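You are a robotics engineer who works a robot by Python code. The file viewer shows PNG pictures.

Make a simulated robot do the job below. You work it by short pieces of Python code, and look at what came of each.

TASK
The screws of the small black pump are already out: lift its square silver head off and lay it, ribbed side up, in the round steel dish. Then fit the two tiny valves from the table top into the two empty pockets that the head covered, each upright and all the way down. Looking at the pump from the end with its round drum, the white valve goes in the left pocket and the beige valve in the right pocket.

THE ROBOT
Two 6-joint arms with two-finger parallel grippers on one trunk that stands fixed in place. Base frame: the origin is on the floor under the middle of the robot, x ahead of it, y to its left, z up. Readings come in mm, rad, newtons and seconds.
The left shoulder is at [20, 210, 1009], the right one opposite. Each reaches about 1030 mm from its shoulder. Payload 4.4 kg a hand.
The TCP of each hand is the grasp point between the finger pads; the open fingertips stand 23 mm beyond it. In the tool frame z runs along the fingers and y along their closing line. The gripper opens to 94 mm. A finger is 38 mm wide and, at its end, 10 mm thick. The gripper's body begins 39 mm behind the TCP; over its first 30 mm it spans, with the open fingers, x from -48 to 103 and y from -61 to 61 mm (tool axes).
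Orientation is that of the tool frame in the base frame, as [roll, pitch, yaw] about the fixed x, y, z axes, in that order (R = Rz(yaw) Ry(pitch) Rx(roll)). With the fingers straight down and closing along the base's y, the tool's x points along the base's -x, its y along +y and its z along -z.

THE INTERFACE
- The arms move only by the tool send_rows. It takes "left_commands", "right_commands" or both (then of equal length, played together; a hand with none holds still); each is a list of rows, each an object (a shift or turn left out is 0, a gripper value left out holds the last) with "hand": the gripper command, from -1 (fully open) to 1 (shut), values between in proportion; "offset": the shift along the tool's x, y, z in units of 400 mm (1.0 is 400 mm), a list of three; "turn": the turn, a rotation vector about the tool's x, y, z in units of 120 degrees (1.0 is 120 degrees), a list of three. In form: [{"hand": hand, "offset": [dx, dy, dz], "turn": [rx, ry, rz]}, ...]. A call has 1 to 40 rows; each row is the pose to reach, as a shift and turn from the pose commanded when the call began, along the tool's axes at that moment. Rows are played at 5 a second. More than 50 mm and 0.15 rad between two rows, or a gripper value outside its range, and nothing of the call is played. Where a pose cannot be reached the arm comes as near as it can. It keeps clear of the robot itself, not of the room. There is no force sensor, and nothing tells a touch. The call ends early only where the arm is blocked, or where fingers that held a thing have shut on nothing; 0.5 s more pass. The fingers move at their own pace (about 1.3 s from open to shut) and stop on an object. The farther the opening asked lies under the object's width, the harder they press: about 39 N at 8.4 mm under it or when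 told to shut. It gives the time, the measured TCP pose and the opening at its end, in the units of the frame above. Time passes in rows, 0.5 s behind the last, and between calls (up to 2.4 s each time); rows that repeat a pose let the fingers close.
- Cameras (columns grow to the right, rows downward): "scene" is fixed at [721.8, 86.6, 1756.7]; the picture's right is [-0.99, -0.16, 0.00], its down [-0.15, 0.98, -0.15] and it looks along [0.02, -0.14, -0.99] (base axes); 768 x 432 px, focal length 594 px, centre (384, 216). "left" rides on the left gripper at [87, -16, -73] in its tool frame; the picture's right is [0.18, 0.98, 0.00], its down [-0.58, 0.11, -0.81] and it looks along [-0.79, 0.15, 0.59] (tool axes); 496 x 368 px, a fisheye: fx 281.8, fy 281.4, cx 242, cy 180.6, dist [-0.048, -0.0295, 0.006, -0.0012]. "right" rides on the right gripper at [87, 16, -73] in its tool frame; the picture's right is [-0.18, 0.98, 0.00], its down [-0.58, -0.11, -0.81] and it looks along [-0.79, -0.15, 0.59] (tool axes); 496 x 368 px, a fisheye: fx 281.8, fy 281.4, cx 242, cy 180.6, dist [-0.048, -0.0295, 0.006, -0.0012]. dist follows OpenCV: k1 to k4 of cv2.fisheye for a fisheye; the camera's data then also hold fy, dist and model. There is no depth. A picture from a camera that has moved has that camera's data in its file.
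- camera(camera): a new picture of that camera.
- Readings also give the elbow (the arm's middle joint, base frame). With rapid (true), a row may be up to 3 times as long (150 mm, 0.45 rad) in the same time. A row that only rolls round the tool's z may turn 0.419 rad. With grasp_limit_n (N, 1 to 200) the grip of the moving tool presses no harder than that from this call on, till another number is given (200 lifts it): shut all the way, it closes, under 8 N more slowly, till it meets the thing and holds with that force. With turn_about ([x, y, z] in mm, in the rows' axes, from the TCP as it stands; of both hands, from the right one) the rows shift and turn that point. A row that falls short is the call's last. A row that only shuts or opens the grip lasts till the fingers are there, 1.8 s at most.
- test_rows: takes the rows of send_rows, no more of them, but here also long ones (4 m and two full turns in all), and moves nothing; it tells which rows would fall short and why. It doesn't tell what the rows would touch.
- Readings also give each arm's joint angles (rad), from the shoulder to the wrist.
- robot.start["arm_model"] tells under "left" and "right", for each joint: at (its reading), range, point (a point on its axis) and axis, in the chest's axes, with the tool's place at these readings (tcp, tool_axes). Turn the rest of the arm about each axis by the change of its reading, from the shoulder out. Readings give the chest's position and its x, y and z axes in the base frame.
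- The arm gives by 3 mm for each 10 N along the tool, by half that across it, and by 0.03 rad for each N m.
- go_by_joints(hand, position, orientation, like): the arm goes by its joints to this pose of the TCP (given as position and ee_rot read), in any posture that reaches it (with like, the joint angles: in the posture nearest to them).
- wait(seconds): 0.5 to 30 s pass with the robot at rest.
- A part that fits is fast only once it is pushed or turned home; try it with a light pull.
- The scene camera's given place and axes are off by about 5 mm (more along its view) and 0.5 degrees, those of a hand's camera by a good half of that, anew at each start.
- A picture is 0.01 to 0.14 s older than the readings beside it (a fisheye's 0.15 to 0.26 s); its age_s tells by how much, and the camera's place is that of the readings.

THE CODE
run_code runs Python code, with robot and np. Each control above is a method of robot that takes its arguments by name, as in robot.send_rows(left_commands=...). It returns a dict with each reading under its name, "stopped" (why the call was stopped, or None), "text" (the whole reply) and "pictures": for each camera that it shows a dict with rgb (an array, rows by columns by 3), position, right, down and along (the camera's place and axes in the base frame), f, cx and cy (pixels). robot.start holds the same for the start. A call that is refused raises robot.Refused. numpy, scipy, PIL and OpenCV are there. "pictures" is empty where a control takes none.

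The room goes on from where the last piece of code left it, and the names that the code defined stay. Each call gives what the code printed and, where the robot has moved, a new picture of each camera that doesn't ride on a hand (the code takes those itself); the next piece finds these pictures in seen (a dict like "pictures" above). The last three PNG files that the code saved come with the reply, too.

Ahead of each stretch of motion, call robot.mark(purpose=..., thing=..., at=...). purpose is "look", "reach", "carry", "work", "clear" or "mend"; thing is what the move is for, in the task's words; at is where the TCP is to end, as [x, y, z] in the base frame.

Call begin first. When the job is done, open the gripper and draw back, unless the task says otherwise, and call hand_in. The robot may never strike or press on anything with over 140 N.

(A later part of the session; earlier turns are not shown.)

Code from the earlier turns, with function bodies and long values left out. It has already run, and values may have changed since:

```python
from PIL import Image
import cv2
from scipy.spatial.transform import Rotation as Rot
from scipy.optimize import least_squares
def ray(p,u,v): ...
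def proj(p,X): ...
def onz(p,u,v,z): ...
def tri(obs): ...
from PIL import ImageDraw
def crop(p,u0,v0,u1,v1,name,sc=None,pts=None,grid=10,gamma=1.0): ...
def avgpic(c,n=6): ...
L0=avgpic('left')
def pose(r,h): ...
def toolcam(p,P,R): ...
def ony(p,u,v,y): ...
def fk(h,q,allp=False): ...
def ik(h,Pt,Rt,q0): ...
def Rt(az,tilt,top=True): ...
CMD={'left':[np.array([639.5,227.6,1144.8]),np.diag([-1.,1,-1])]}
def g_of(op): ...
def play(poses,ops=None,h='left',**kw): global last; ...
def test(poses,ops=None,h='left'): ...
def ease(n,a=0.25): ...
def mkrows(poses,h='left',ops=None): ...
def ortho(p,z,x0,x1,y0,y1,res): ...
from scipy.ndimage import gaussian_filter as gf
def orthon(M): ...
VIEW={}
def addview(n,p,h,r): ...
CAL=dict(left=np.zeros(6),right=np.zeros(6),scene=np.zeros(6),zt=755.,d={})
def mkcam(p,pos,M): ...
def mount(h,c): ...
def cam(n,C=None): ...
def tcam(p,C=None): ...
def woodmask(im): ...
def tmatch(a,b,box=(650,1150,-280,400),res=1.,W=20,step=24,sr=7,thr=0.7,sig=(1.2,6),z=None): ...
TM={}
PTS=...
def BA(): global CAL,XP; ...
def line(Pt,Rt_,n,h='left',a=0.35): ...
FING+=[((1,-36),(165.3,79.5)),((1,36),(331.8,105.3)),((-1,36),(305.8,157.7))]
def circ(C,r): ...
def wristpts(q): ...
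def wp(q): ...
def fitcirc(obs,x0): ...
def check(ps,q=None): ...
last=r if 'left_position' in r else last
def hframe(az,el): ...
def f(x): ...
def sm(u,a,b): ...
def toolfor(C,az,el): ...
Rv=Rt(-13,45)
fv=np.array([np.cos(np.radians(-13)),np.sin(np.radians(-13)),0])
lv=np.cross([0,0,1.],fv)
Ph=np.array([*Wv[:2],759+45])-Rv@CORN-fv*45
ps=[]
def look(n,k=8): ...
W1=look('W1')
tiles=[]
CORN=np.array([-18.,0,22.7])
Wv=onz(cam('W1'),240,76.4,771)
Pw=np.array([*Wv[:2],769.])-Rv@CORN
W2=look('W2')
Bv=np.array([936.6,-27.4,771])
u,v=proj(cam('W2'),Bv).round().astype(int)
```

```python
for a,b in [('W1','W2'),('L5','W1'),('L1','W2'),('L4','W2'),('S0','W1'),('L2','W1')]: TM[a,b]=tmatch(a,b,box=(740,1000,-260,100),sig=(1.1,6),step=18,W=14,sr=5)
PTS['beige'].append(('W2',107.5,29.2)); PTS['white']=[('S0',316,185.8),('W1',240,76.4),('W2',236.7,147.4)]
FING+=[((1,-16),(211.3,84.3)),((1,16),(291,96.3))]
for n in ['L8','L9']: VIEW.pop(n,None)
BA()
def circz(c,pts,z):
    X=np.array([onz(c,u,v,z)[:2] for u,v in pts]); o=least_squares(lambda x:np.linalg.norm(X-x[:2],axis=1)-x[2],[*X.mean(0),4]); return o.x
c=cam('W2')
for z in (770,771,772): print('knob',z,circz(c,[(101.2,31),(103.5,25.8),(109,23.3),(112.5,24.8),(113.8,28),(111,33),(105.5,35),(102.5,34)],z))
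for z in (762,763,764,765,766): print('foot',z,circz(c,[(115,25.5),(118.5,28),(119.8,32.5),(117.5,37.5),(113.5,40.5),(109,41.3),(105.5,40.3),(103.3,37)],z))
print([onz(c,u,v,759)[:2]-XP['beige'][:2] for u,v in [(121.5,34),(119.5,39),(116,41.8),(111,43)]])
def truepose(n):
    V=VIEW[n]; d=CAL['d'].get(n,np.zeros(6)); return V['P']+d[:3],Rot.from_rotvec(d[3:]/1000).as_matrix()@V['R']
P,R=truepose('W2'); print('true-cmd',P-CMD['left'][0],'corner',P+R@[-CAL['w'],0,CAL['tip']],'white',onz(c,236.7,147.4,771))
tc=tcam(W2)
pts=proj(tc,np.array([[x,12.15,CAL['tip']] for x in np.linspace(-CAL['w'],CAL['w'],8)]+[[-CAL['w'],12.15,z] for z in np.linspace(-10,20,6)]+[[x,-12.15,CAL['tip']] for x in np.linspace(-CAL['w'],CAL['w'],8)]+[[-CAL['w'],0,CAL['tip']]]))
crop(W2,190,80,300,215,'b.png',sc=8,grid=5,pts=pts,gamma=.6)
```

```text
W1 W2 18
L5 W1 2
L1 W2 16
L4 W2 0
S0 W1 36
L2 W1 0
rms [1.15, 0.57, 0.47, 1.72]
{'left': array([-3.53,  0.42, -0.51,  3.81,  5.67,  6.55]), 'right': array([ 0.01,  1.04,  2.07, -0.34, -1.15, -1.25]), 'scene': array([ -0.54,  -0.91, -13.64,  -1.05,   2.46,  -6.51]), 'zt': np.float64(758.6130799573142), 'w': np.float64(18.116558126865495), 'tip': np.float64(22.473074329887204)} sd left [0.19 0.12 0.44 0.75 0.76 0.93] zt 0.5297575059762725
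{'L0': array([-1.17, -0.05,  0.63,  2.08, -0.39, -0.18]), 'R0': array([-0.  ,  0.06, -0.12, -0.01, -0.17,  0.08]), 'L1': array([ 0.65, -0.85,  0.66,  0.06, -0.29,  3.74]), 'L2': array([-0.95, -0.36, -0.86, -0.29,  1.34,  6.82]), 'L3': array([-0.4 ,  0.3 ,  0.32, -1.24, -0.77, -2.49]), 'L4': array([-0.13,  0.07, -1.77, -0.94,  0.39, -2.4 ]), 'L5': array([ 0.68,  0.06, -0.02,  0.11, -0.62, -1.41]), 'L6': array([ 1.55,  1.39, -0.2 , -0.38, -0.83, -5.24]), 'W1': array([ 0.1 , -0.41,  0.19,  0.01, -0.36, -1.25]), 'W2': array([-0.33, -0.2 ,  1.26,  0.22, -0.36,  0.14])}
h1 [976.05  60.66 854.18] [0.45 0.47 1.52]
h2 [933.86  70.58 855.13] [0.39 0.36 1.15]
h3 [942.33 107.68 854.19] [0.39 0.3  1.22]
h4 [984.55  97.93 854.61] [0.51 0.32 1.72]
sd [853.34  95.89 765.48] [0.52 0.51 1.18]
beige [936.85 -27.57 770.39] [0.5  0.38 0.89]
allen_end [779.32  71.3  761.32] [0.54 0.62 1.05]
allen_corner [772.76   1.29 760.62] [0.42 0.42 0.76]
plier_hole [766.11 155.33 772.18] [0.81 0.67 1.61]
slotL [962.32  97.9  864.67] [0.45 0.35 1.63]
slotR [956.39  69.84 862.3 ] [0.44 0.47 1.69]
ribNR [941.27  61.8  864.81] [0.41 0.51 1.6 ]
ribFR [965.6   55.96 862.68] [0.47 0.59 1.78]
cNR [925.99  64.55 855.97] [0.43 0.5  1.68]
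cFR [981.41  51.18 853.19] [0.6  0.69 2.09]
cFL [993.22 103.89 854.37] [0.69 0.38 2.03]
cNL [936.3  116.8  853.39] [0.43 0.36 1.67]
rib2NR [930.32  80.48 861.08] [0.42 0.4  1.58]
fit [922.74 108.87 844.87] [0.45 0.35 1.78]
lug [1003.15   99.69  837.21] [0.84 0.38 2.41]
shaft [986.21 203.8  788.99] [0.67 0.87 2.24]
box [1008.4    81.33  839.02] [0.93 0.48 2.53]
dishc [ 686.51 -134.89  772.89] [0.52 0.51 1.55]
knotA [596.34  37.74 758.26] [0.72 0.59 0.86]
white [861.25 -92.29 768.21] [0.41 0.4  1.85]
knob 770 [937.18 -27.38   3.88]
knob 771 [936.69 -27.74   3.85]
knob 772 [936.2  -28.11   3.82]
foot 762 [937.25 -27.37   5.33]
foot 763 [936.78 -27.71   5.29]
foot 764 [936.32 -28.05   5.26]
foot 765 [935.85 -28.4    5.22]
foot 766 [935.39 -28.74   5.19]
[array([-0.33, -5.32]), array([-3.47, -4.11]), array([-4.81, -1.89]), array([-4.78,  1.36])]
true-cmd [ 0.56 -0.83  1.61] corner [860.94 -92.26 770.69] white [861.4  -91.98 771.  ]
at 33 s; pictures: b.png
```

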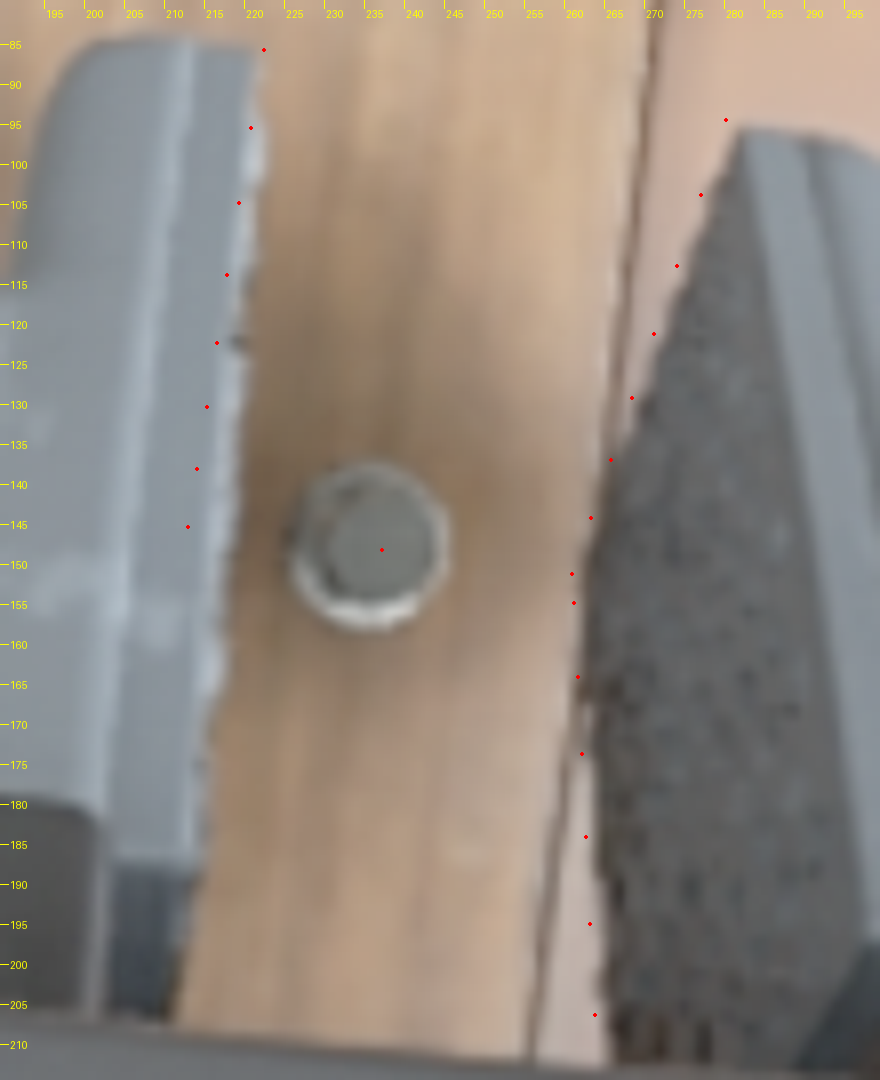

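```python
FING0=FING+[((1,-12.15),(221.2,85.5)),((1,12.15),(281.7,95.3)),((-1,12.15),(262.2,151.5))]
def ff(x):
    C=dict(left=x[:6]); tc=tcam(L0,C)
    return np.r_[np.concatenate([(proj(tc,[sx*x[6],y+np.sign(y)*x[8],x[7]])-uv)/.4 for (sx,y),uv in FING0]),(x[7]-22.7)/.1]
o=least_squares(ff,np.r_[CAL['left'],18,22.7,.5]); print(o.x,np.sqrt(np.diag(np.linalg.inv(o.jac.T@o.jac))),o.fun)
gap=o.x[8]
FING=[((sx,y+np.sign(y)*gap),uv) for (sx,y),uv in FING0]
for k in ['slotL','slotR','ribNR','ribFR','cNR','cFR','cFL','cNL','rib2NR']: PTS.pop(k)
BA()
c=cam('W2'); P,R=truepose('W2'); print('true-cmd',P-CMD['left'][0],'corner',P+R@[-CAL['w'],0,CAL['tip']],'white',onz(c,236.7,147.4,770.5),onz(c,235.5,147.6,762.7))
W0=onz(c,235.5,147.6,CAL['zt']+4); W0[2]=CAL['zt']
th=np.linspace(0,2*np.pi,21)
def vpts(B): return np.vstack([circ(B+[0,0,4],5.1),circ(B+[0,0,12],3.75)])
crop(W1,220,60,260,100,'a.png',sc=16,grid=5,pts=proj(cam('W1'),vpts(W0)),gamma=3)
crop(W2,216,128,256,168,'b.png',sc=16,grid=5,pts=proj(cam('W2'),vpts(W0)),gamma=.7)
```

```text
[-2.05  0.18 -2.72  7.22  8.28  3.6  18.36 22.7   1.03] [1.05 0.63 0.87 4.03 9.58 2.94 0.17 0.1  0.13] [ 0.76 -2.45  0.45  2.62  0.15  1.71  1.44 -0.96 -1.12  0.3  -0.22  0.4  -1.1  -0.95  0.93 -0.06 -1.38  0.91 -0.96 -0.19  0.64 -0.61  0.49 -0.67  0.  ]
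rms [1.06, 0.57, 0.52, 0.94]
{'left': array([-1.73,  0.03, -2.45,  4.36,  5.59,  5.32]), 'right': array([ 0.07,  0.73, -0.33, -0.24, -1.37, -2.32]), 'scene': array([ -1.51,  -0.42, -10.84,  -1.35,   1.64,  -5.21]), 'zt': np.float64(760.8857355612755), 'w': np.float64(18.43887829087124), 'tip': np.float64(22.69669085888388)} sd left [0.19 0.12 0.44 0.75 0.76 0.92] zt 0.5295406625723723
{'L0': array([-0.19,  0.4 ,  1.04,  2.56, -1.13,  0.1 ]), 'R0': array([-0.  ,  0.04,  0.02,  0.  , -0.11,  0.19]), 'L1': array([ 0.6 , -0.74,  0.51,  0.46, -0.52,  3.86]), 'L2': array([-0.94, -0.19, -1.02,  0.11,  1.09,  6.98]), 'L3': array([-0.38,  0.47,  0.14, -0.85, -0.93, -2.34]), 'L4': array([-0.1 ,  0.24, -1.93, -0.54,  0.23, -2.25]), 'L5': array([ 0.83, -0.17, -0.22,  0.23, -0.61, -1.38]), 'L6': array([ 0.16,  0.69,  0.47, -1.17, -0.63, -4.5 ]), 'W1': array([ 0.23, -0.49, -0.01,  0.11, -0.36, -1.29]), 'W2': array([-0.17, -0.25,  1.06,  0.17, -0.36,  0.07])}
h1 [976.11  61.16 856.48] [0.45 0.47 1.51]
h2 [933.86  71.02 857.41] [0.39 0.36 1.15]
h3 [942.28 108.18 856.47] [0.39 0.3  1.22]
h4 [984.57  98.48 856.88] [0.51 0.31 1.72]
sd [853.24  96.25 767.73] [0.52 0.51 1.18]
beige [936.96 -27.18 772.7 ] [0.5  0.38 0.89]
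allen_end [779.19  71.56 763.57] [0.54 0.61 1.05]
allen_corner [772.76   1.54 762.78] [0.42 0.42 0.76]
plier_hole [765.84 155.62 774.45] [0.81 0.67 1.62]
fit [922.68 109.34 847.17] [0.45 0.35 1.78]
lug [1003.18  100.26  839.52] [0.84 0.38 2.41]
shaft [986.08 204.45 791.25] [0.67 0.87 2.24]
box [1008.46   81.89  841.32] [0.93 0.48 2.53]
dishc [ 686.59 -134.86  775.15] [0.51 0.5  1.55]
knotA [596.14  37.73 760.56] [0.72 0.58 0.86]
white [861.38 -92.02 770.56] [0.41 0.4  1.85]
true-cmd [ 0.72 -0.88  1.41] corner [861.03 -92.3  770.1 ] white [861.39 -92.01 770.5 ] [860.97 -92.13 762.7 ]
at 33 s; pictures: a.png, b.png
```

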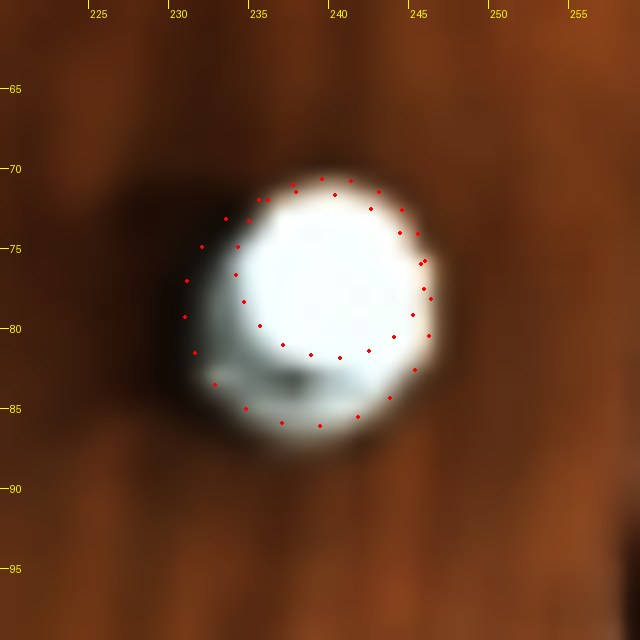

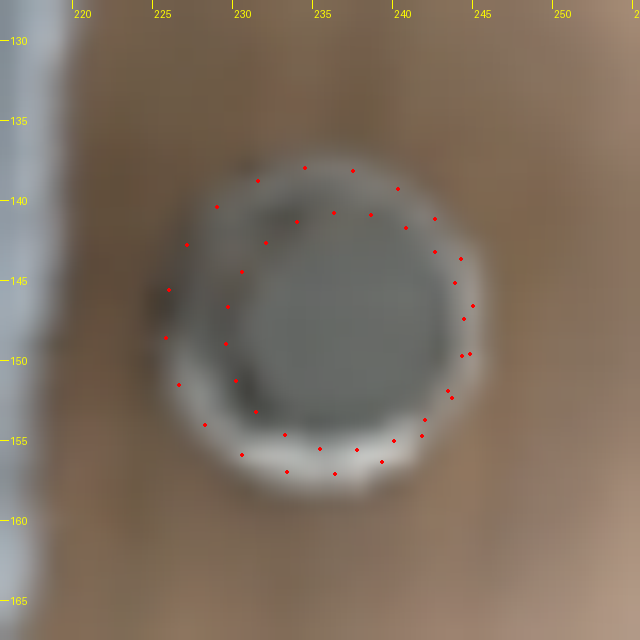

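```python
CORN=np.array([-18.4,0,22.7])
Pw2=CMD['left'][0]+[0,0.1,-3.8]
robot.mark(purpose='reach',thing='white valve',at=Pw2.tolist())
ps=line(Pw2,Rv,2)
play(ps+[ps[-1]],ops=[18,18,0],grasp_limit_n=20)
W3=look('W3')
crop(W3,196,118,276,178,'b.png',sc=14,grid=5,gamma=.55)
Xp=np.array([969,82.2,850.]); 
q=check([(Xp+[0,0,25]-Rv@CORN-fv*25,Rv),(Xp+[0,0,10]-Rv@CORN,Rv),(Xp-Rv@CORN,Rv)],[-.17,1.3,0,.8,-.7,.3,-2.7])
```

```text
t 34.2 stopped None pos [857.3 -91.9 793.7] err [-0.06 -1.25 -0.28] roterr(mrad) [ 1.41  1.11 -0.98] open 7.9 q [-0.258, 1.316, 0.0, 1.253, -2.086, 0.311, -1.246]
[941.68  88.51 904.06] [-0.17  1.2   0.    1.01 -0.86  0.28 -2.58] 0.0 link [759.27  37.01 988.23] 949
[966.04  82.88 889.06] [-0.18  1.32  0.    0.75 -0.6   0.4  -2.85] 0.0 link [799.17  15.28 992.  ] 951
[966.04  82.88 879.06] [-0.18  1.33  0.    0.75 -0.61  0.38 -2.83] 0.0 link [798.39  15.86 981.11] 940
at 34 s; pictures: scene, b.png
```

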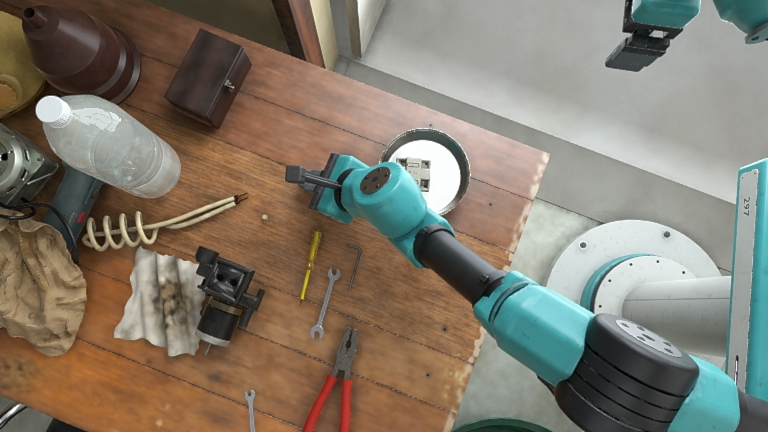

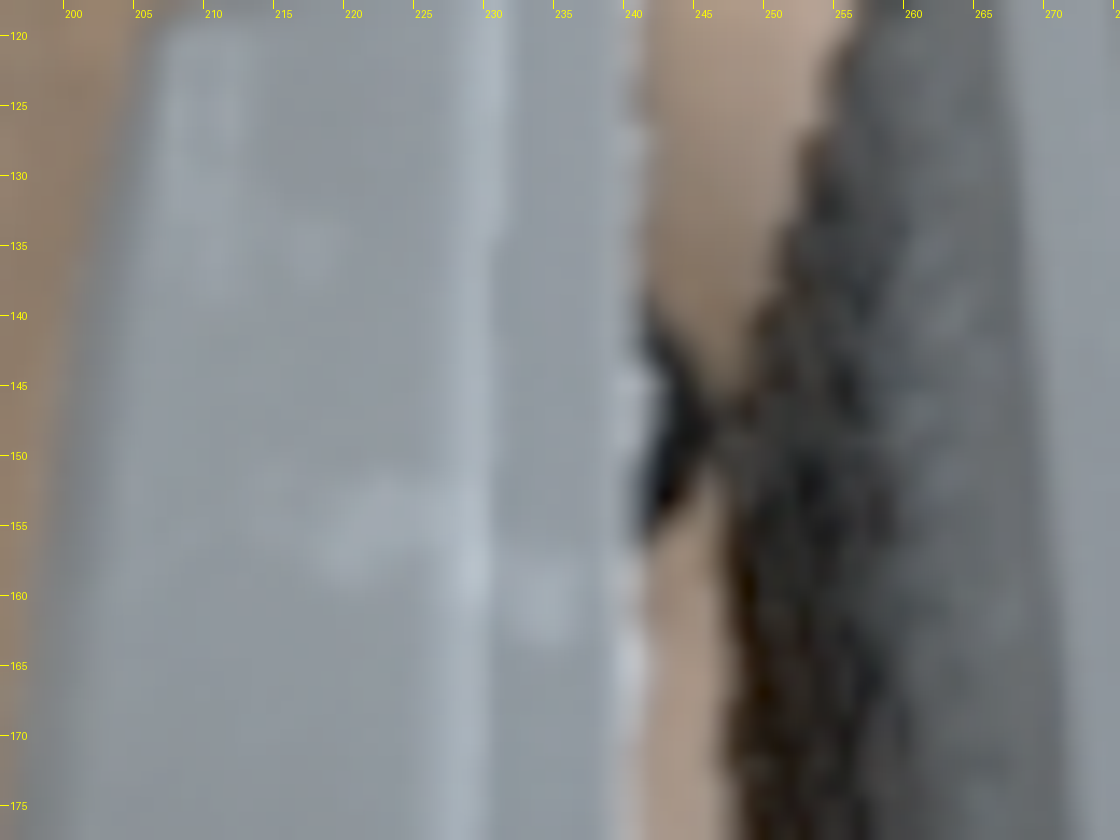

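```python
Pk=np.array([969,82.2,850.])
Pa=Pk+[0,0,22]-Rv@CORN-fv*18-lv*29
def arc(P0,P1,N,ztop=None,a=.15,b=.75,c=.7):
    out=[]; ztop=P1[2] if ztop is None else ztop
    for i in range(1,N+1):
        u=i/N; p=P0+(P1-P0)*sm(u,a,1); p[2]=P0[2]+(ztop-P0[2])*sm(u,0,b)+(P1[2]-ztop)*sm(u,c,1); out.append((p,Rv))
    return out
ps=arc(CMD['left'][0],Pa,17); test(ps)
robot.mark(purpose='carry',thing='white valve to the left pocket',at=Pa.tolist())
play(ps)
W4=look('W4')
crop(W4,0,0,496,368,'a.png',sc=2,grid=50)
crop(W4,110,50,260,205,'b.png',sc=7,gamma=.55)
```

```text
every row is in reach
t 37.9 stopped None pos [943.3  56.7 900. ] err [ 1.32 -1.98 -1.06] roterr(mrad) [ 0.04  1.43 -2.4 ] open 7.8 q [-0.208, 1.232, 0.0, 0.977, -0.89, 0.302, -2.527]
at 38 s; pictures: scene, a.png, b.png
```

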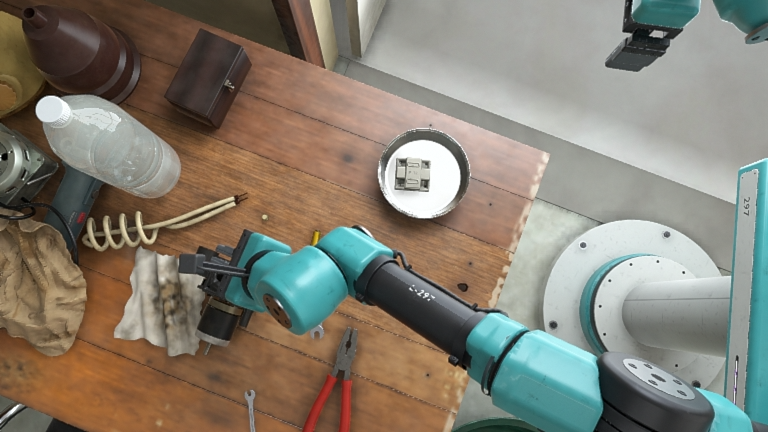

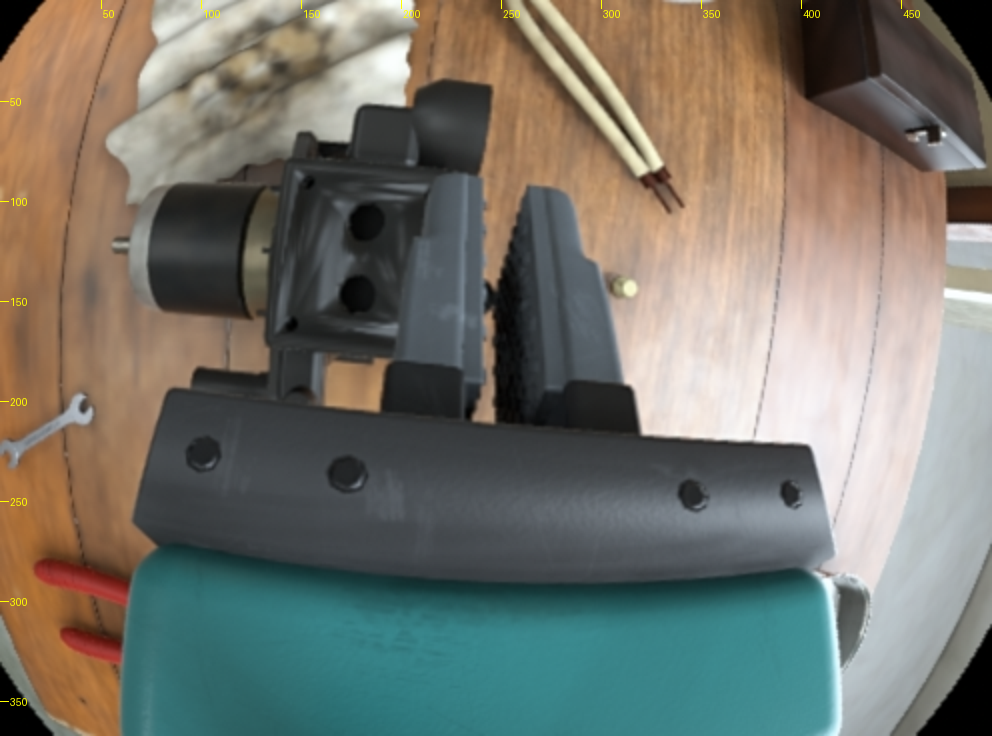

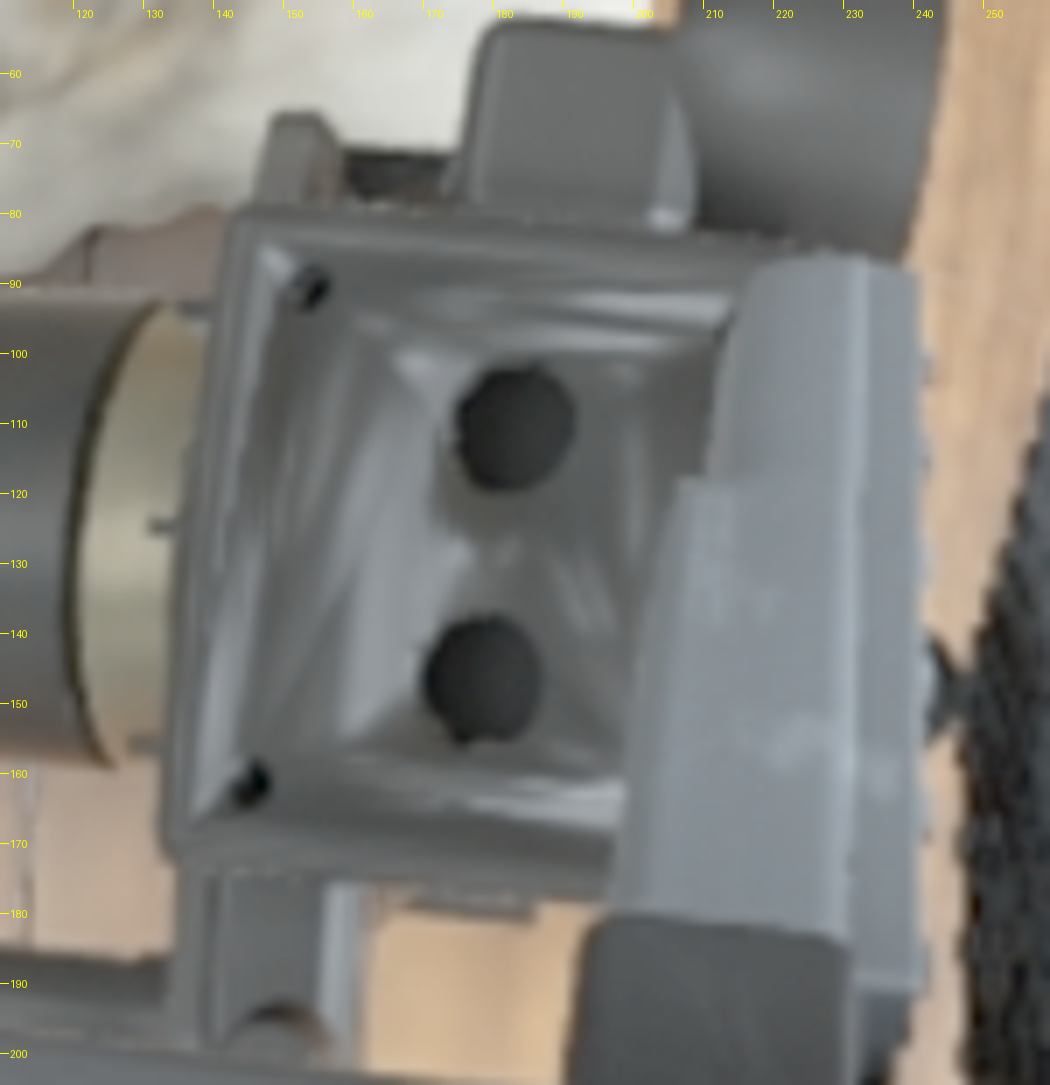

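```python
from scipy.ndimage import map_coordinates as mc
def edges(p,u,v,r0,r1,angs,sign=1):
    g=((p['rgb']/255.)**2.2).mean(2); out=[]
    rs=np.arange(r0,r1,.1)
    for a in np.radians(angs):
        pr=mc(g,[v+rs*np.sin(a),u+rs*np.cos(a)],order=3); d=np.gradient(gf(pr,4))*sign; k=d.argmax()
        out.append((u+rs[k]*np.cos(a),v+rs[k]*np.sin(a)))
    return np.array(out)
def circz(c,pts,z):
    X=np.array([onz(c,u,v,z)[:2] for u,v in pts]); o=least_squares(lambda x:np.linalg.norm(X-x[:2],axis=1)-x[2],[*X.mean(0),4],loss='cauchy',f_scale=.15); return o.x
eF=edges(W4,183,110.7,6.5,11.5,np.arange(0,360,10)); eN=edges(W4,178.6,146.5,6.5,11.5,np.arange(0,360,10))
for a,b in [('L2','W4'),('L1','W4'),('L3','W4'),('L4','W4')]: TM[a,b]=tmatch(a,b,sig=(1.,6),step=26,W=16)
c=cam('W4')
PTS['pF']=[('W4',*proj(c,[*circz(c,eF,850)[:2],850])),('S0',219.6,276.9)]
PTS['pN']=[('W4',*proj(c,[*circz(c,eN,850)[:2],850])),('S0',233.4,282.3)]
PTS['lug']+=[('W4',152,65.5),('L3',199,73.3)]; PTS['shaft'].append(('W4',55.5,121.5))
BA()
c=cam('W4'); P,R=truepose('W4'); print('true-cmd',P-CMD['left'][0])
for z in (847,849,851): print(z,circz(c,eF,z),circz(c,eN,z),onz(c,154,90.5,z),onz(c,145.3,161.5,z))
crop(W4,160,92,205,165,'a.png',sc=14,grid=5,gamma=.45,pts=np.vstack([eF,eN]))
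eW=edges(W2,235.5,147.6,8.5,12.5,np.arange(0,360,10),-1); print('white foot',circz(cam('W2'),eW,765))
```

```text
L2 W4 24
L1 W4 19
L3 W4 25
L4 W4 23
rms [1.09, 0.55, 0.53, 0.93]
{'left': array([-1.74,  0.01, -2.46,  4.33,  5.72,  5.04]), 'right': array([-0.01,  0.57, -0.39, -0.19, -1.3 , -2.79]), 'scene': array([ -1.13,  -0.03, -10.62,  -1.63,   2.01,  -4.7 ]), 'zt': np.float64(760.7076266335989), 'w': np.float64(18.440522490281854), 'tip': np.float64(22.707914695281673)} sd left [0.19 0.11 0.44 0.74 0.74 0.9 ] zt 0.5240494793884187
{'L0': array([-0.24,  0.55,  1.03,  2.45, -1.13,  0.31]), 'R0': array([ 0.  ,  0.03,  0.02,  0.  , -0.1 ,  0.23]), 'L1': array([ 0.72, -0.51,  0.43,  0.57, -0.15,  4.4 ]), 'L2': array([-0.82,  0.07, -1.12,  0.21,  1.42,  7.39]), 'L3': array([-0.32,  0.75,  0.01, -0.79, -0.78, -1.99]), 'L4': array([-0.  ,  0.54, -2.05, -0.5 ,  0.58, -1.91]), 'L5': array([ 0.92, -0.13, -0.31,  0.37, -0.56, -1.12]), 'L6': array([ 0.27,  0.75,  0.36, -1.13, -0.65, -4.42]), 'W1': array([ 0.34, -0.37, -0.11,  0.21, -0.38, -1.1 ]), 'W2': array([-0.04, -0.11,  0.96,  0.21, -0.37,  0.2 ]), 'W3': array([ 0., -0.,  0., -0.,  0.,  0.]), 'W4': array([-0.82, -1.58,  0.84, -0.61, -1.24, -2.43])}
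h1 [976.2   61.46 856.49] [0.44 0.46 1.5 ]
h2 [933.97  71.29 857.41] [0.39 0.35 1.14]
h3 [942.37 108.43 856.47] [0.38 0.29 1.2 ]
h4 [984.63  98.76 856.91] [0.5 0.3 1.7]
sd [853.3   96.42 767.54] [0.52 0.51 1.18]
beige [937.14 -27.   772.5 ] [0.49 0.38 0.89]
allen_end [779.23  71.69 763.4 ] [0.54 0.61 1.05]
allen_corner [772.83   1.64 762.62] [0.41 0.42 0.75]
plier_hole [765.83 155.78 774.27] [0.81 0.67 1.62]
fit [922.78 109.58 847.12] [0.44 0.34 1.78]
lug [1003.55  100.48  838.92] [0.6  0.31 1.64]
shaft [986.22 204.61 791.88] [0.58 0.79 1.8 ]
box [1008.55   82.19  841.27] [0.92 0.47 2.53]
dishc [ 686.69 -134.85  775.  ] [0.51 0.5  1.54]
knotA [596.13  37.76 760.38] [0.72 0.58 0.86]
white [861.52 -91.9  770.4 ] [0.41 0.4  1.85]
pF [970.06  82.41 846.42] [0.75 0.48 4.55]
pN [948.73  87.6  843.98] [0.45 0.46 2.97]
true-cmd [-0.04 -3.2   0.51]
847 [969.98  82.34   5.84] [948.81  87.32   5.77] [984.74  98.75 847.  ] [942.31 108.64 847.  ]
849 [969.77  82.19   5.77] [948.85  87.1    5.7 ] [984.35  98.41 849.  ] [942.43 108.17 849.  ]
851 [969.56  82.03   5.71] [948.89  86.89   5.63] [983.97  98.06 851.  ] [942.54 107.71 851.  ]
white foot [861.22 -91.99   5.32]
at 38 s; pictures: a.png
```

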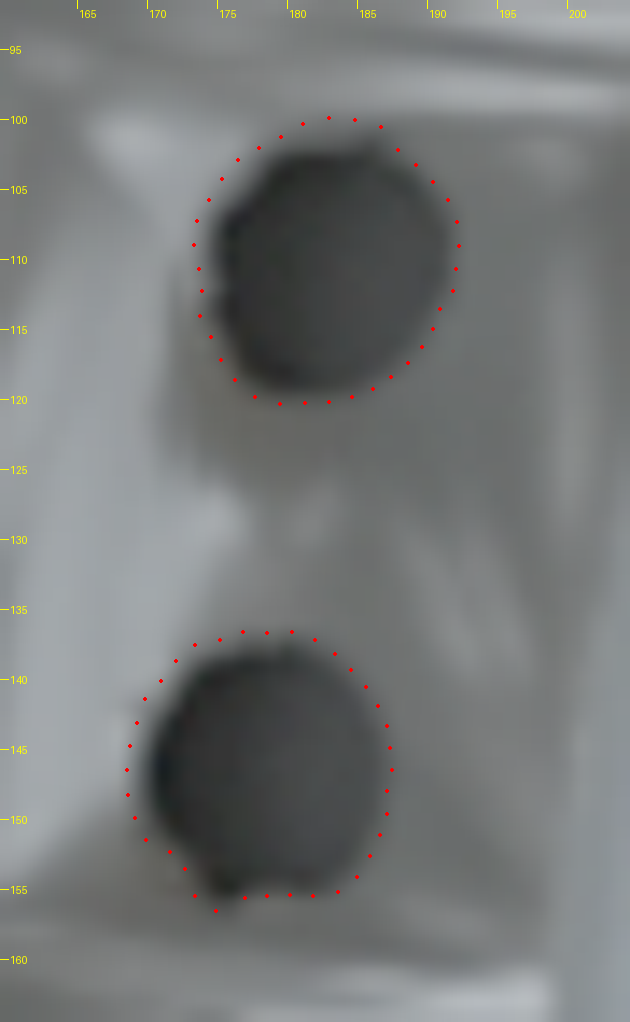

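```python
def track(n,refs,box=(760,1120,-230,380),extra=(),res=.8):
    CAL['d'].setdefault(n,np.zeros(6))
    for it,sr in enumerate((7,3)):
        Xs=[];uv=[]
        for a in refs:
            ca=cam(a)
            for m in tmatch(a,n,box=box,res=res,sig=(1.1,7),step=14,W=18,sr=sr,thr=.8):
                Xs.append(onz(ca,*m[0][1:],CAL['zt'])); uv.append(m[1][1:])
        w=[1/.25]*len(Xs)
        for X,p in extra: Xs.append(X); uv.append(p); w.append(1/.25)
        Xs=np.array(Xs); uv=np.array(uv); w=np.array(w)[:,None]
        def f(x):
            C=dict(CAL); C['d']={n:x}
            return np.r_[((proj(cam(n,C),Xs)-uv)*w).ravel(),x/[3,3,2,5,5,8]]
        o=least_squares(f,CAL['d'][n],loss='soft_l1'); CAL['d'][n]=o.x
    P,R=truepose(n)
    print(n,'n',len(Xs),'rms px',round(np.sqrt(np.mean(o.fun[:-6]**2))*.25,3),'true-cmd',P-VIEW[n]['cmd'][0],'rot',1000*Rot.from_matrix(R@VIEW[n]['cmd'][1].T).as_rotvec(),'sd',np.sqrt(np.diag(np.linalg.inv(o.jac.T@o.jac))))
    return P,R
import inspect
def tmatch(a,b,box=(650,1150,-280,400),res=1.,W=20,step=24,sr=7,thr=0.7,sig=(1.2,6),z=None,eig=0.004):
    ca,cb=cam(a),cam(b); z=z or CAL['zt']
    A,xs,ys=ortho(ca,z,*box,res); B,_,_=ortho(cb,z,*box,res)
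    ma,mb=woodmask(A),woodmask(B)
    def hp(I):
        g=np.log(I.astype(float).mean(2)+5); return (gf(g,sig[0])-gf(g,sig[1])).astype(np.float32)
    A,B=hp(A),hp(B); out=[]
    for i in range(W+sr,A.shape[0]-W-sr-1,step):
        for j in range(W+sr,A.shape[1]-W-sr-1,step):
            sl=np.s_[i-W-sr:i+W+sr+1,j-W-sr:j+W+sr+1]; s2=np.s_[max(0,i-W-10):i+W+11,max(0,j-W-10):j+W+11]
            if ma[s2].mean()<.99 or mb[s2].mean()<.99: continue
            c=cv2.matchTemplate(B[sl],A[i-W:i+W+1,j-W:j+W+1],cv2.TM_CCOEFF_NORMED)
            k,l=np.unravel_index(c.argmax(),c.shape)
            if c[k,l]<thr or min(k,l)==0 or max(k,l)==2*sr: continue
            g=np.array([c[k+1,l]-c[k-1,l],c[k,l+1]-c[k,l-1]])/2
            hxy=(c[k+1,l+1]+c[k-1,l-1]-c[k+1,l-1]-c[k-1,l+1])/4
            H=np.array([[c[k+1,l]+c[k-1,l]-2*c[k,l],hxy],[hxy,c[k,l+1]+c[k,l-1]-2*c[k,l]]])
            if np.linalg.eigvalsh(-H).min()<eig: continue
            dd=np.array([k-sr,l-sr])-np.linalg.solve(H,g)
            Xa=np.array([xs[i],ys[j],z]); Xb=Xa-np.r_[dd*res,0]
            out.append([(a,*proj(ca,Xa)),(b,*proj(cb,Xb))])
    return out
P,R=track('W3',['W2'],box=(780,980,-260,60),res=.55)
VT=R.T@(np.array([861.25,-92.0,CAL['zt']])-P); print('valve foot in tool',VT,'rel corner (world)',R@(VT-CORN)); VT[1]=0
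P,R=truepose('W4'); cur=P+R@VT; PF=np.array([969.8,82.25,848.5]); PN=np.array([948.85,87.15,848.5])
Pb=CMD['left'][0]+PF+[0,0,4.5]-cur; print(cur,Pb)
P0=CMD['left'][0]; ps=[]
for i in range(1,8):
    u=i/7; p=P0+(Pb-P0)*sm(u,0,.9); p[2]=P0[2]+(Pb[2]-P0[2])*sm(u,.1,1); ps.append((p,Rv))
robot.mark(purpose='carry',thing='white valve to the left pocket',at=Pb.tolist())
play(ps)
W5=look('W5'); P,R=track('W5',['W4','L3','L4']); print('valve-pocket',P+R@VT-PF)
th=np.linspace(0,2*np.pi,25)
def overlay(n):
    c=cam(n); c4=cam('W4')
    pts=[circ(PF,5.5),circ(PN,5.5),[onz(c4,154,90.5,848),onz(c4,145.3,161.5,848),XP['lug'],XP['shaft'],[976.2,61.4,848],[934,71.2,848]]]
    return proj(c,np.vstack(pts))
crop(W5,140,70,330,220,'b.png',sc=7,gamma=.5,pts=overlay('W5'))
crop(W5,0,0,496,368,'a.png',sc=2,grid=50)
```

```text
W3 n 255 rms px 0.919 true-cmd [ 0.21 -0.38  0.  ] rot [0.41 0.27 0.02] sd [0.11 0.09 0.11 0.75 2.08 0.69]
valve foot in tool [-20.84   0.13  26.22] rel corner (world) [ 0.72 -0.3  -4.21]
[945.67  54.58 868.3 ] [966.11  86.35 885.76]
t 39.7 stopped None pos [967.7  85.  886.3] err [ 1.59 -1.35  0.54] roterr(mrad) [ 1.41  1.11 -0.98] open 7.8 q [-0.182, 1.325, 0.0, 0.74, -0.592, 0.396, -2.859]
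W5 n 470 rms px 0.172 true-cmd [ 0.89 -0.92  1.25] rot [ 0.1  -0.45 -3.63] sd [0.06 0.07 0.03 0.24 0.45 0.08]
valve-pocket [0.92 2.31 5.24]
at 40 s; pictures: scene, b.png, a.png
```

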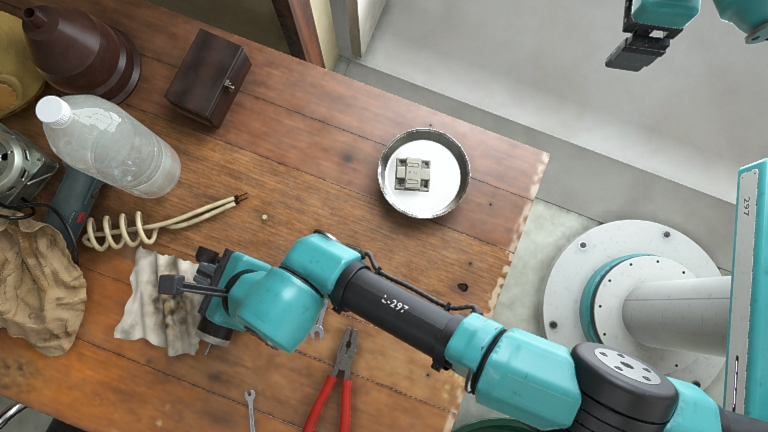

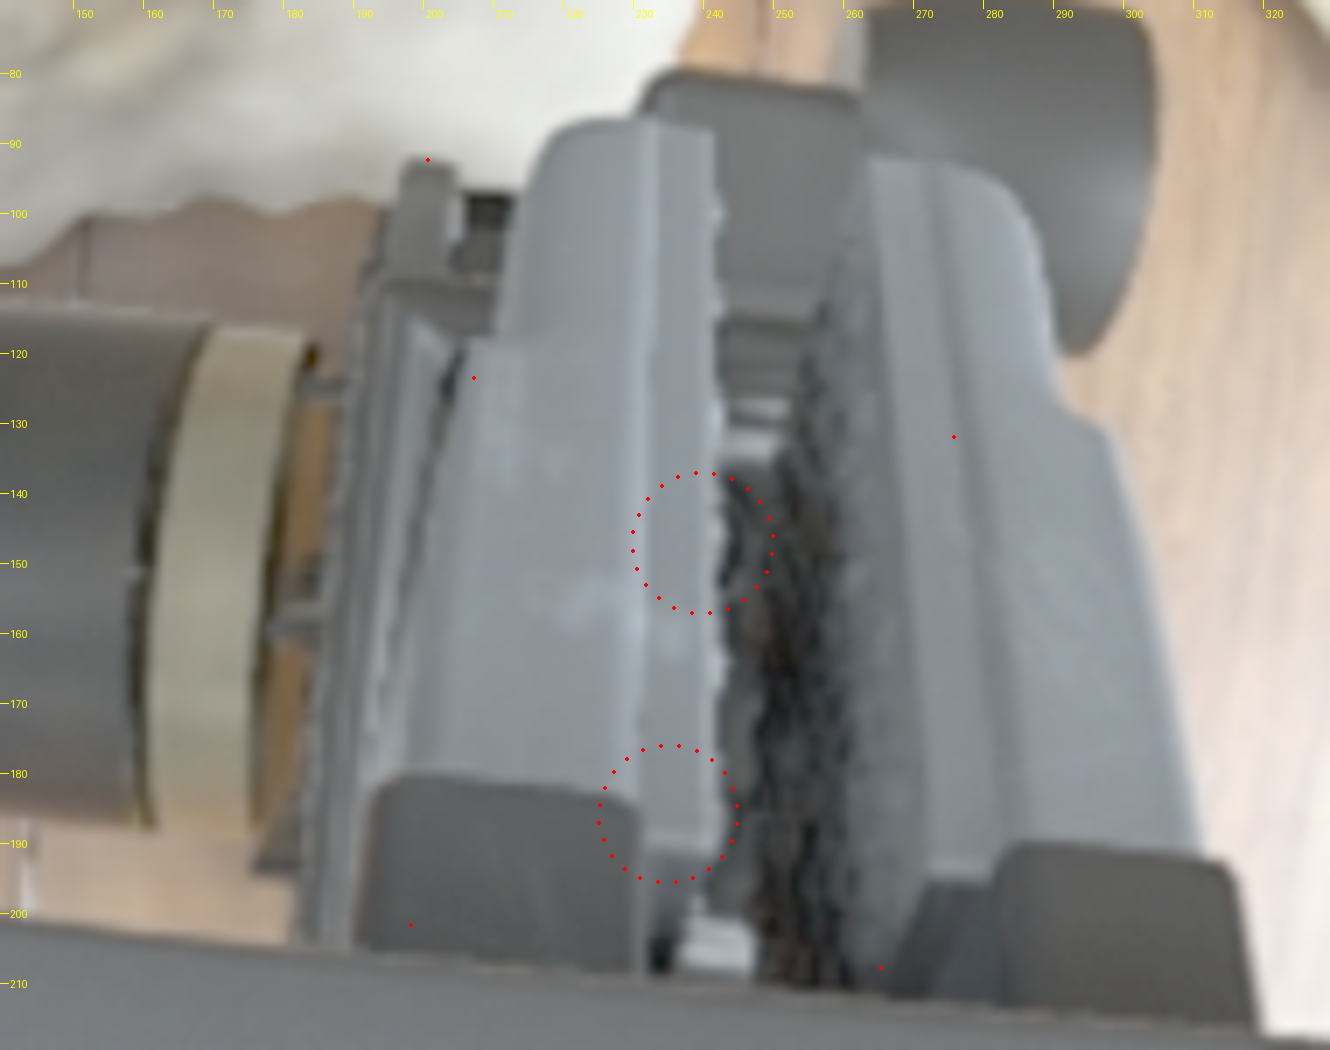

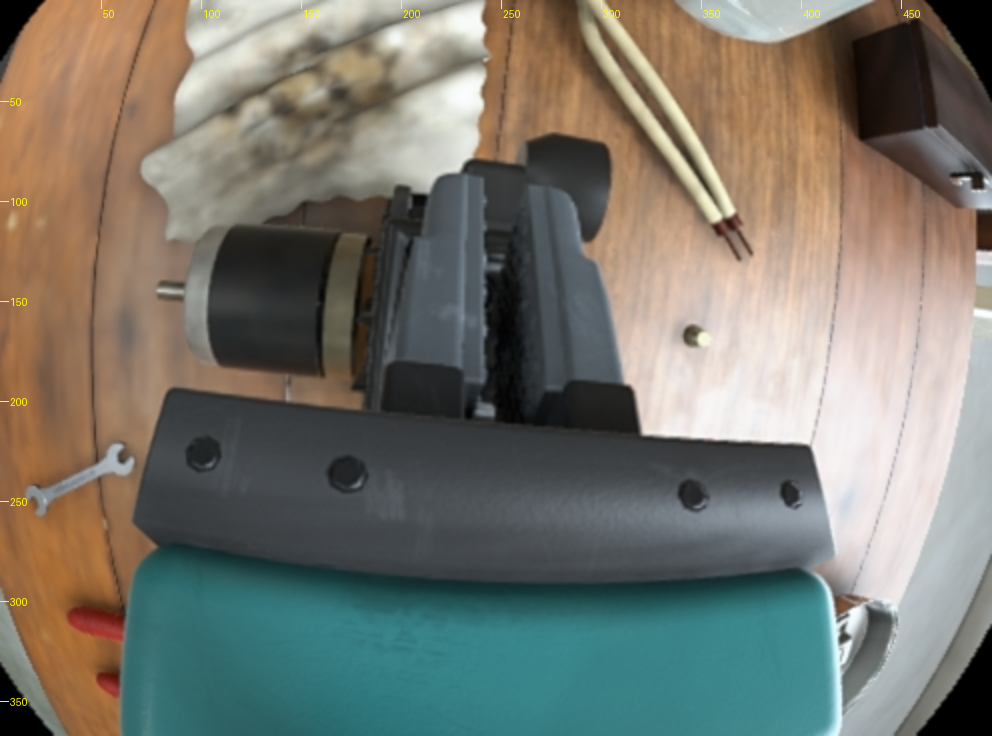

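```python
W6=look('W6'); P,R=track('W6',['W4','L3','L4']); print('valve-pocket',P+R@VT-PF)
print(np.abs(W6['rgb'].astype(int)-W5['rgb']).mean())
ms=tmatch('W2','W3',box=(780,980,-260,60),res=.55,sig=(1.1,7),step=14,W=18,sr=6,thr=.8)
I=Image.fromarray(W3['rgb']).resize((992,736)); D=ImageDraw.Draw(I)
for m in ms:
    X=onz(cam('W2'),*m[0][1:],CAL['zt']); p=proj(cam('W3'),X); o=np.array(m[1][1:]); e=p+(o-p)*5
    D.line([*(p*2),*(e*2)],fill=(0,0,255)); D.point([*(p*2)],fill=(255,255,255))
I.save('a.png')
```

```text
W6 n 469 rms px 0.173 true-cmd [ 0.89 -0.89  1.26] rot [ 0.04 -0.46 -3.61] sd [0.06 0.07 0.03 0.24 0.45 0.08]
valve-pocket [0.91 2.34 5.25]
3.5731248539036935
at 40 s; pictures: a.png
```

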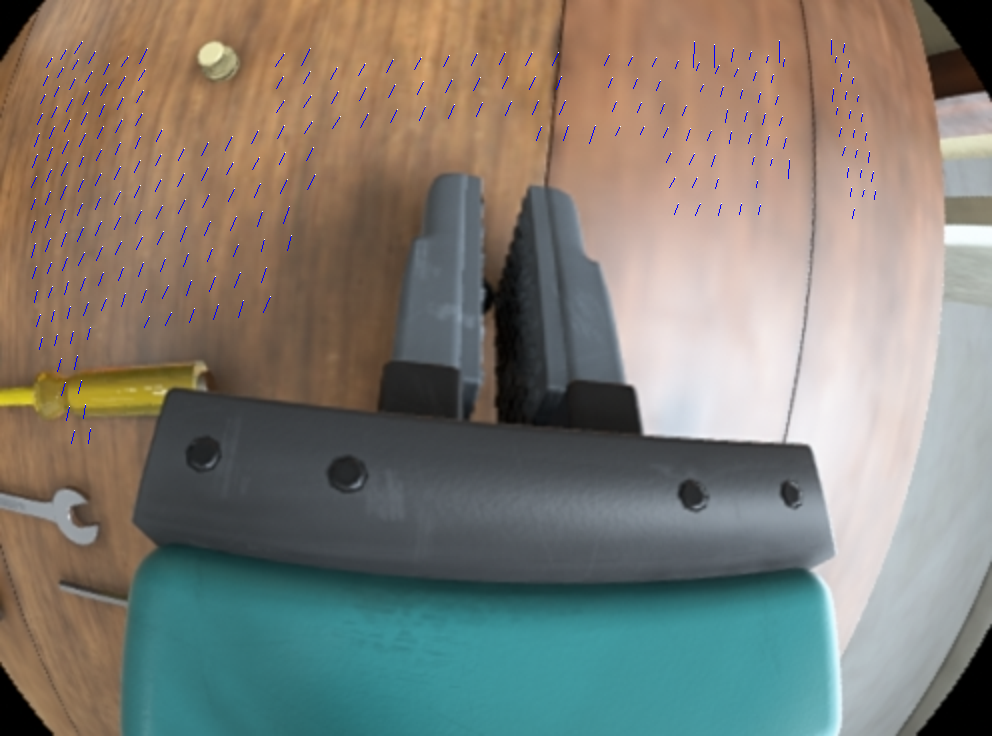

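```python
CAL['d']['W3']=np.zeros(6)
P,R=track('W3',['W2'],box=(780,980,-260,60),res=.55)
VT=R.T@(np.array([861.25,-92.0,CAL['zt']])-P); print('valve foot in tool',VT,'rel corner (world)',R@(VT-CORN)); VT[1]=0
P,R=truepose('W6'); err=P+R@VT-PF; print(err)
def vp_tool():
    return (circ([0,0,4],5.15)@Rv)+VT, (circ([0,0,12],3.9)@Rv)+VT
for n,p,f_ in (('W3',W3,'a.png'),('W4',W4,'b.png'),('W6',W6,'c.png')):
    crop(p,222,128,262,168,f_,sc=16,grid=5,gamma=.5,pts=proj(tcam(p),np.vstack(vp_tool())))
```

```text
W3 n 264 rms px 0.15 true-cmd [ 0.9  -0.77 -0.1 ] rot [ 0.21 -0.69 -0.02] sd [0.03 0.03 0.05 0.29 0.86 0.13]
valve foot in tool [-21.32  -0.1   25.59] rel corner (world) [ 0.01  0.1  -4.11]
[0.15 2.52 5.34]
at 40 s; pictures: a.png, b.png, c.png
```

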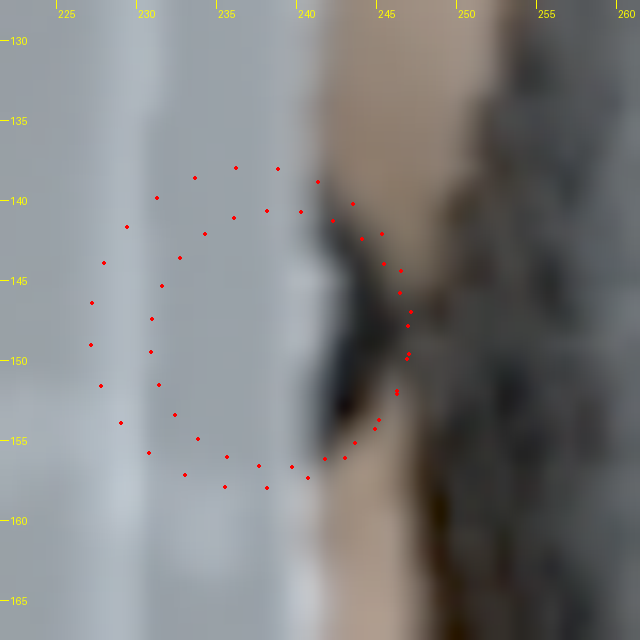

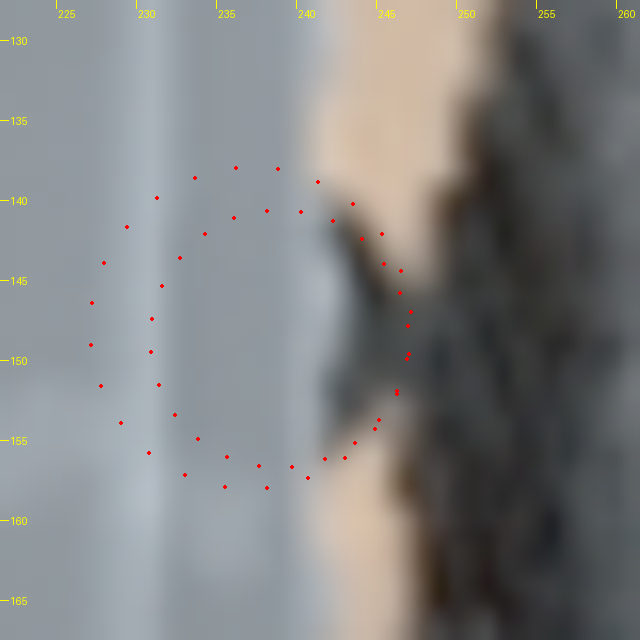

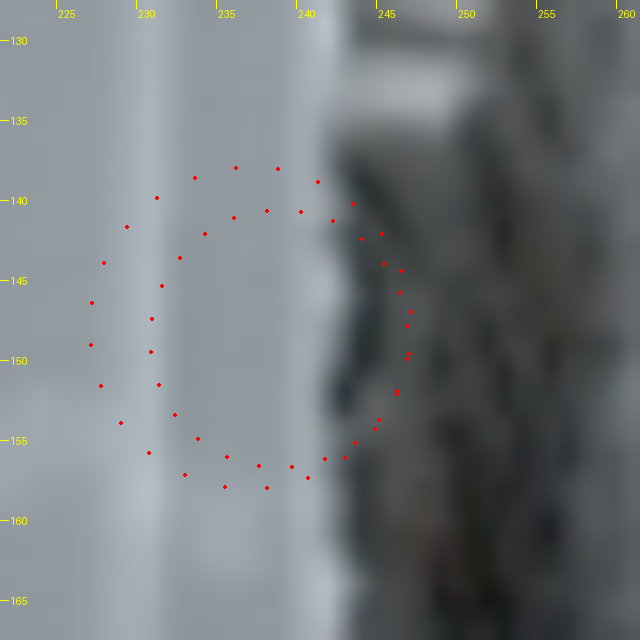

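```python
Pc=CMD['left'][0]-err+[0,0,1.6]
robot.mark(purpose='carry',thing='white valve to the left pocket',at=Pc.tolist())
play(line(Pc,Rv,3))
W7=look('W7'); P,R=track('W7',['W6','W4']); err=P+R@VT-PF; print('valve-pocket',err)
crop(W7,180,80,300,220,'b.png',sc=7,gamma=.5,pts=overlay('W7'))
```

```text
t 40.6 stopped None pos [968.2  82.4 882.7] err [ 2.24 -1.43  0.68] roterr(mrad) [ 1.41  1.11 -0.98] open 7.8 q [-0.182, 1.333, 0.0, 0.731, -0.595, 0.394, -2.855]
W7 n 313 rms px 0.203 true-cmd [ 1.38 -0.82  2.06] rot [-0.17 -1.08 -2.96] sd [0.07 0.08 0.04 0.28 0.53 0.09]
valve-pocket [0.51 0.07 2.41]
at 41 s; pictures: scene, b.png
```

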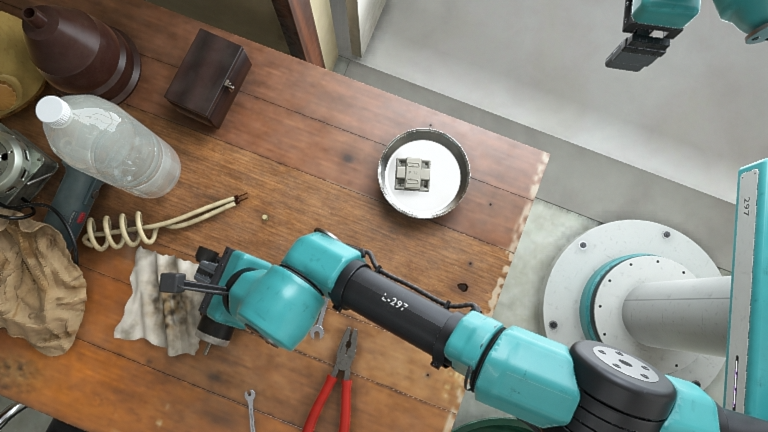

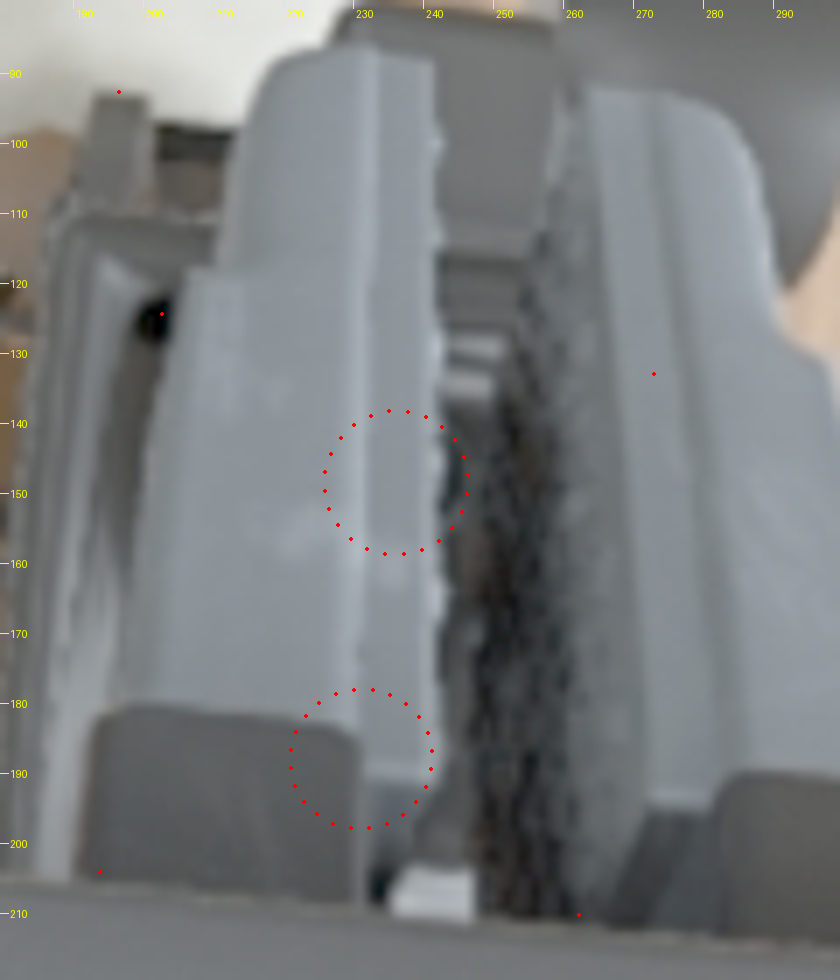

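```python
Pc0=CMD['left'][0].copy(); Pe=Pc0+[-0.45,0,-5.3]
robot.mark(purpose='work',thing='white valve into the left pocket',at=Pe.tolist())
play([(Pc0+[-.45,0,-.8],Rv),(Pc0+[-.45,0,-2.3],Rv),(Pc0+[-.45,0,-4],Rv),(Pe,Rv)])
W8=look('W8'); P,R=track('W8',['W6','W4']); err=P+R@VT-PF; print('valve-pocket',err)
crop(W8,180,80,300,220,'b.png',sc=7,gamma=.5,pts=overlay('W8'))
```

```text
t 41.6 stopped None pos [967.4  82.2 878.2] err [ 1.89 -1.63  1.48] roterr(mrad) [-0.99 -2.44 -1.53] open 7.8 q [-0.18, 1.335, 0.0, 0.742, -0.607, 0.384, -2.841]
W8 n 312 rms px 0.195 true-cmd [ 1.27 -1.13  2.59] rot [-0.22 -0.62 -3.18] sd [0.07 0.08 0.04 0.29 0.54 0.09]
valve-pocket [-0.06 -0.25 -2.36]
at 42 s; pictures: scene, b.png
```

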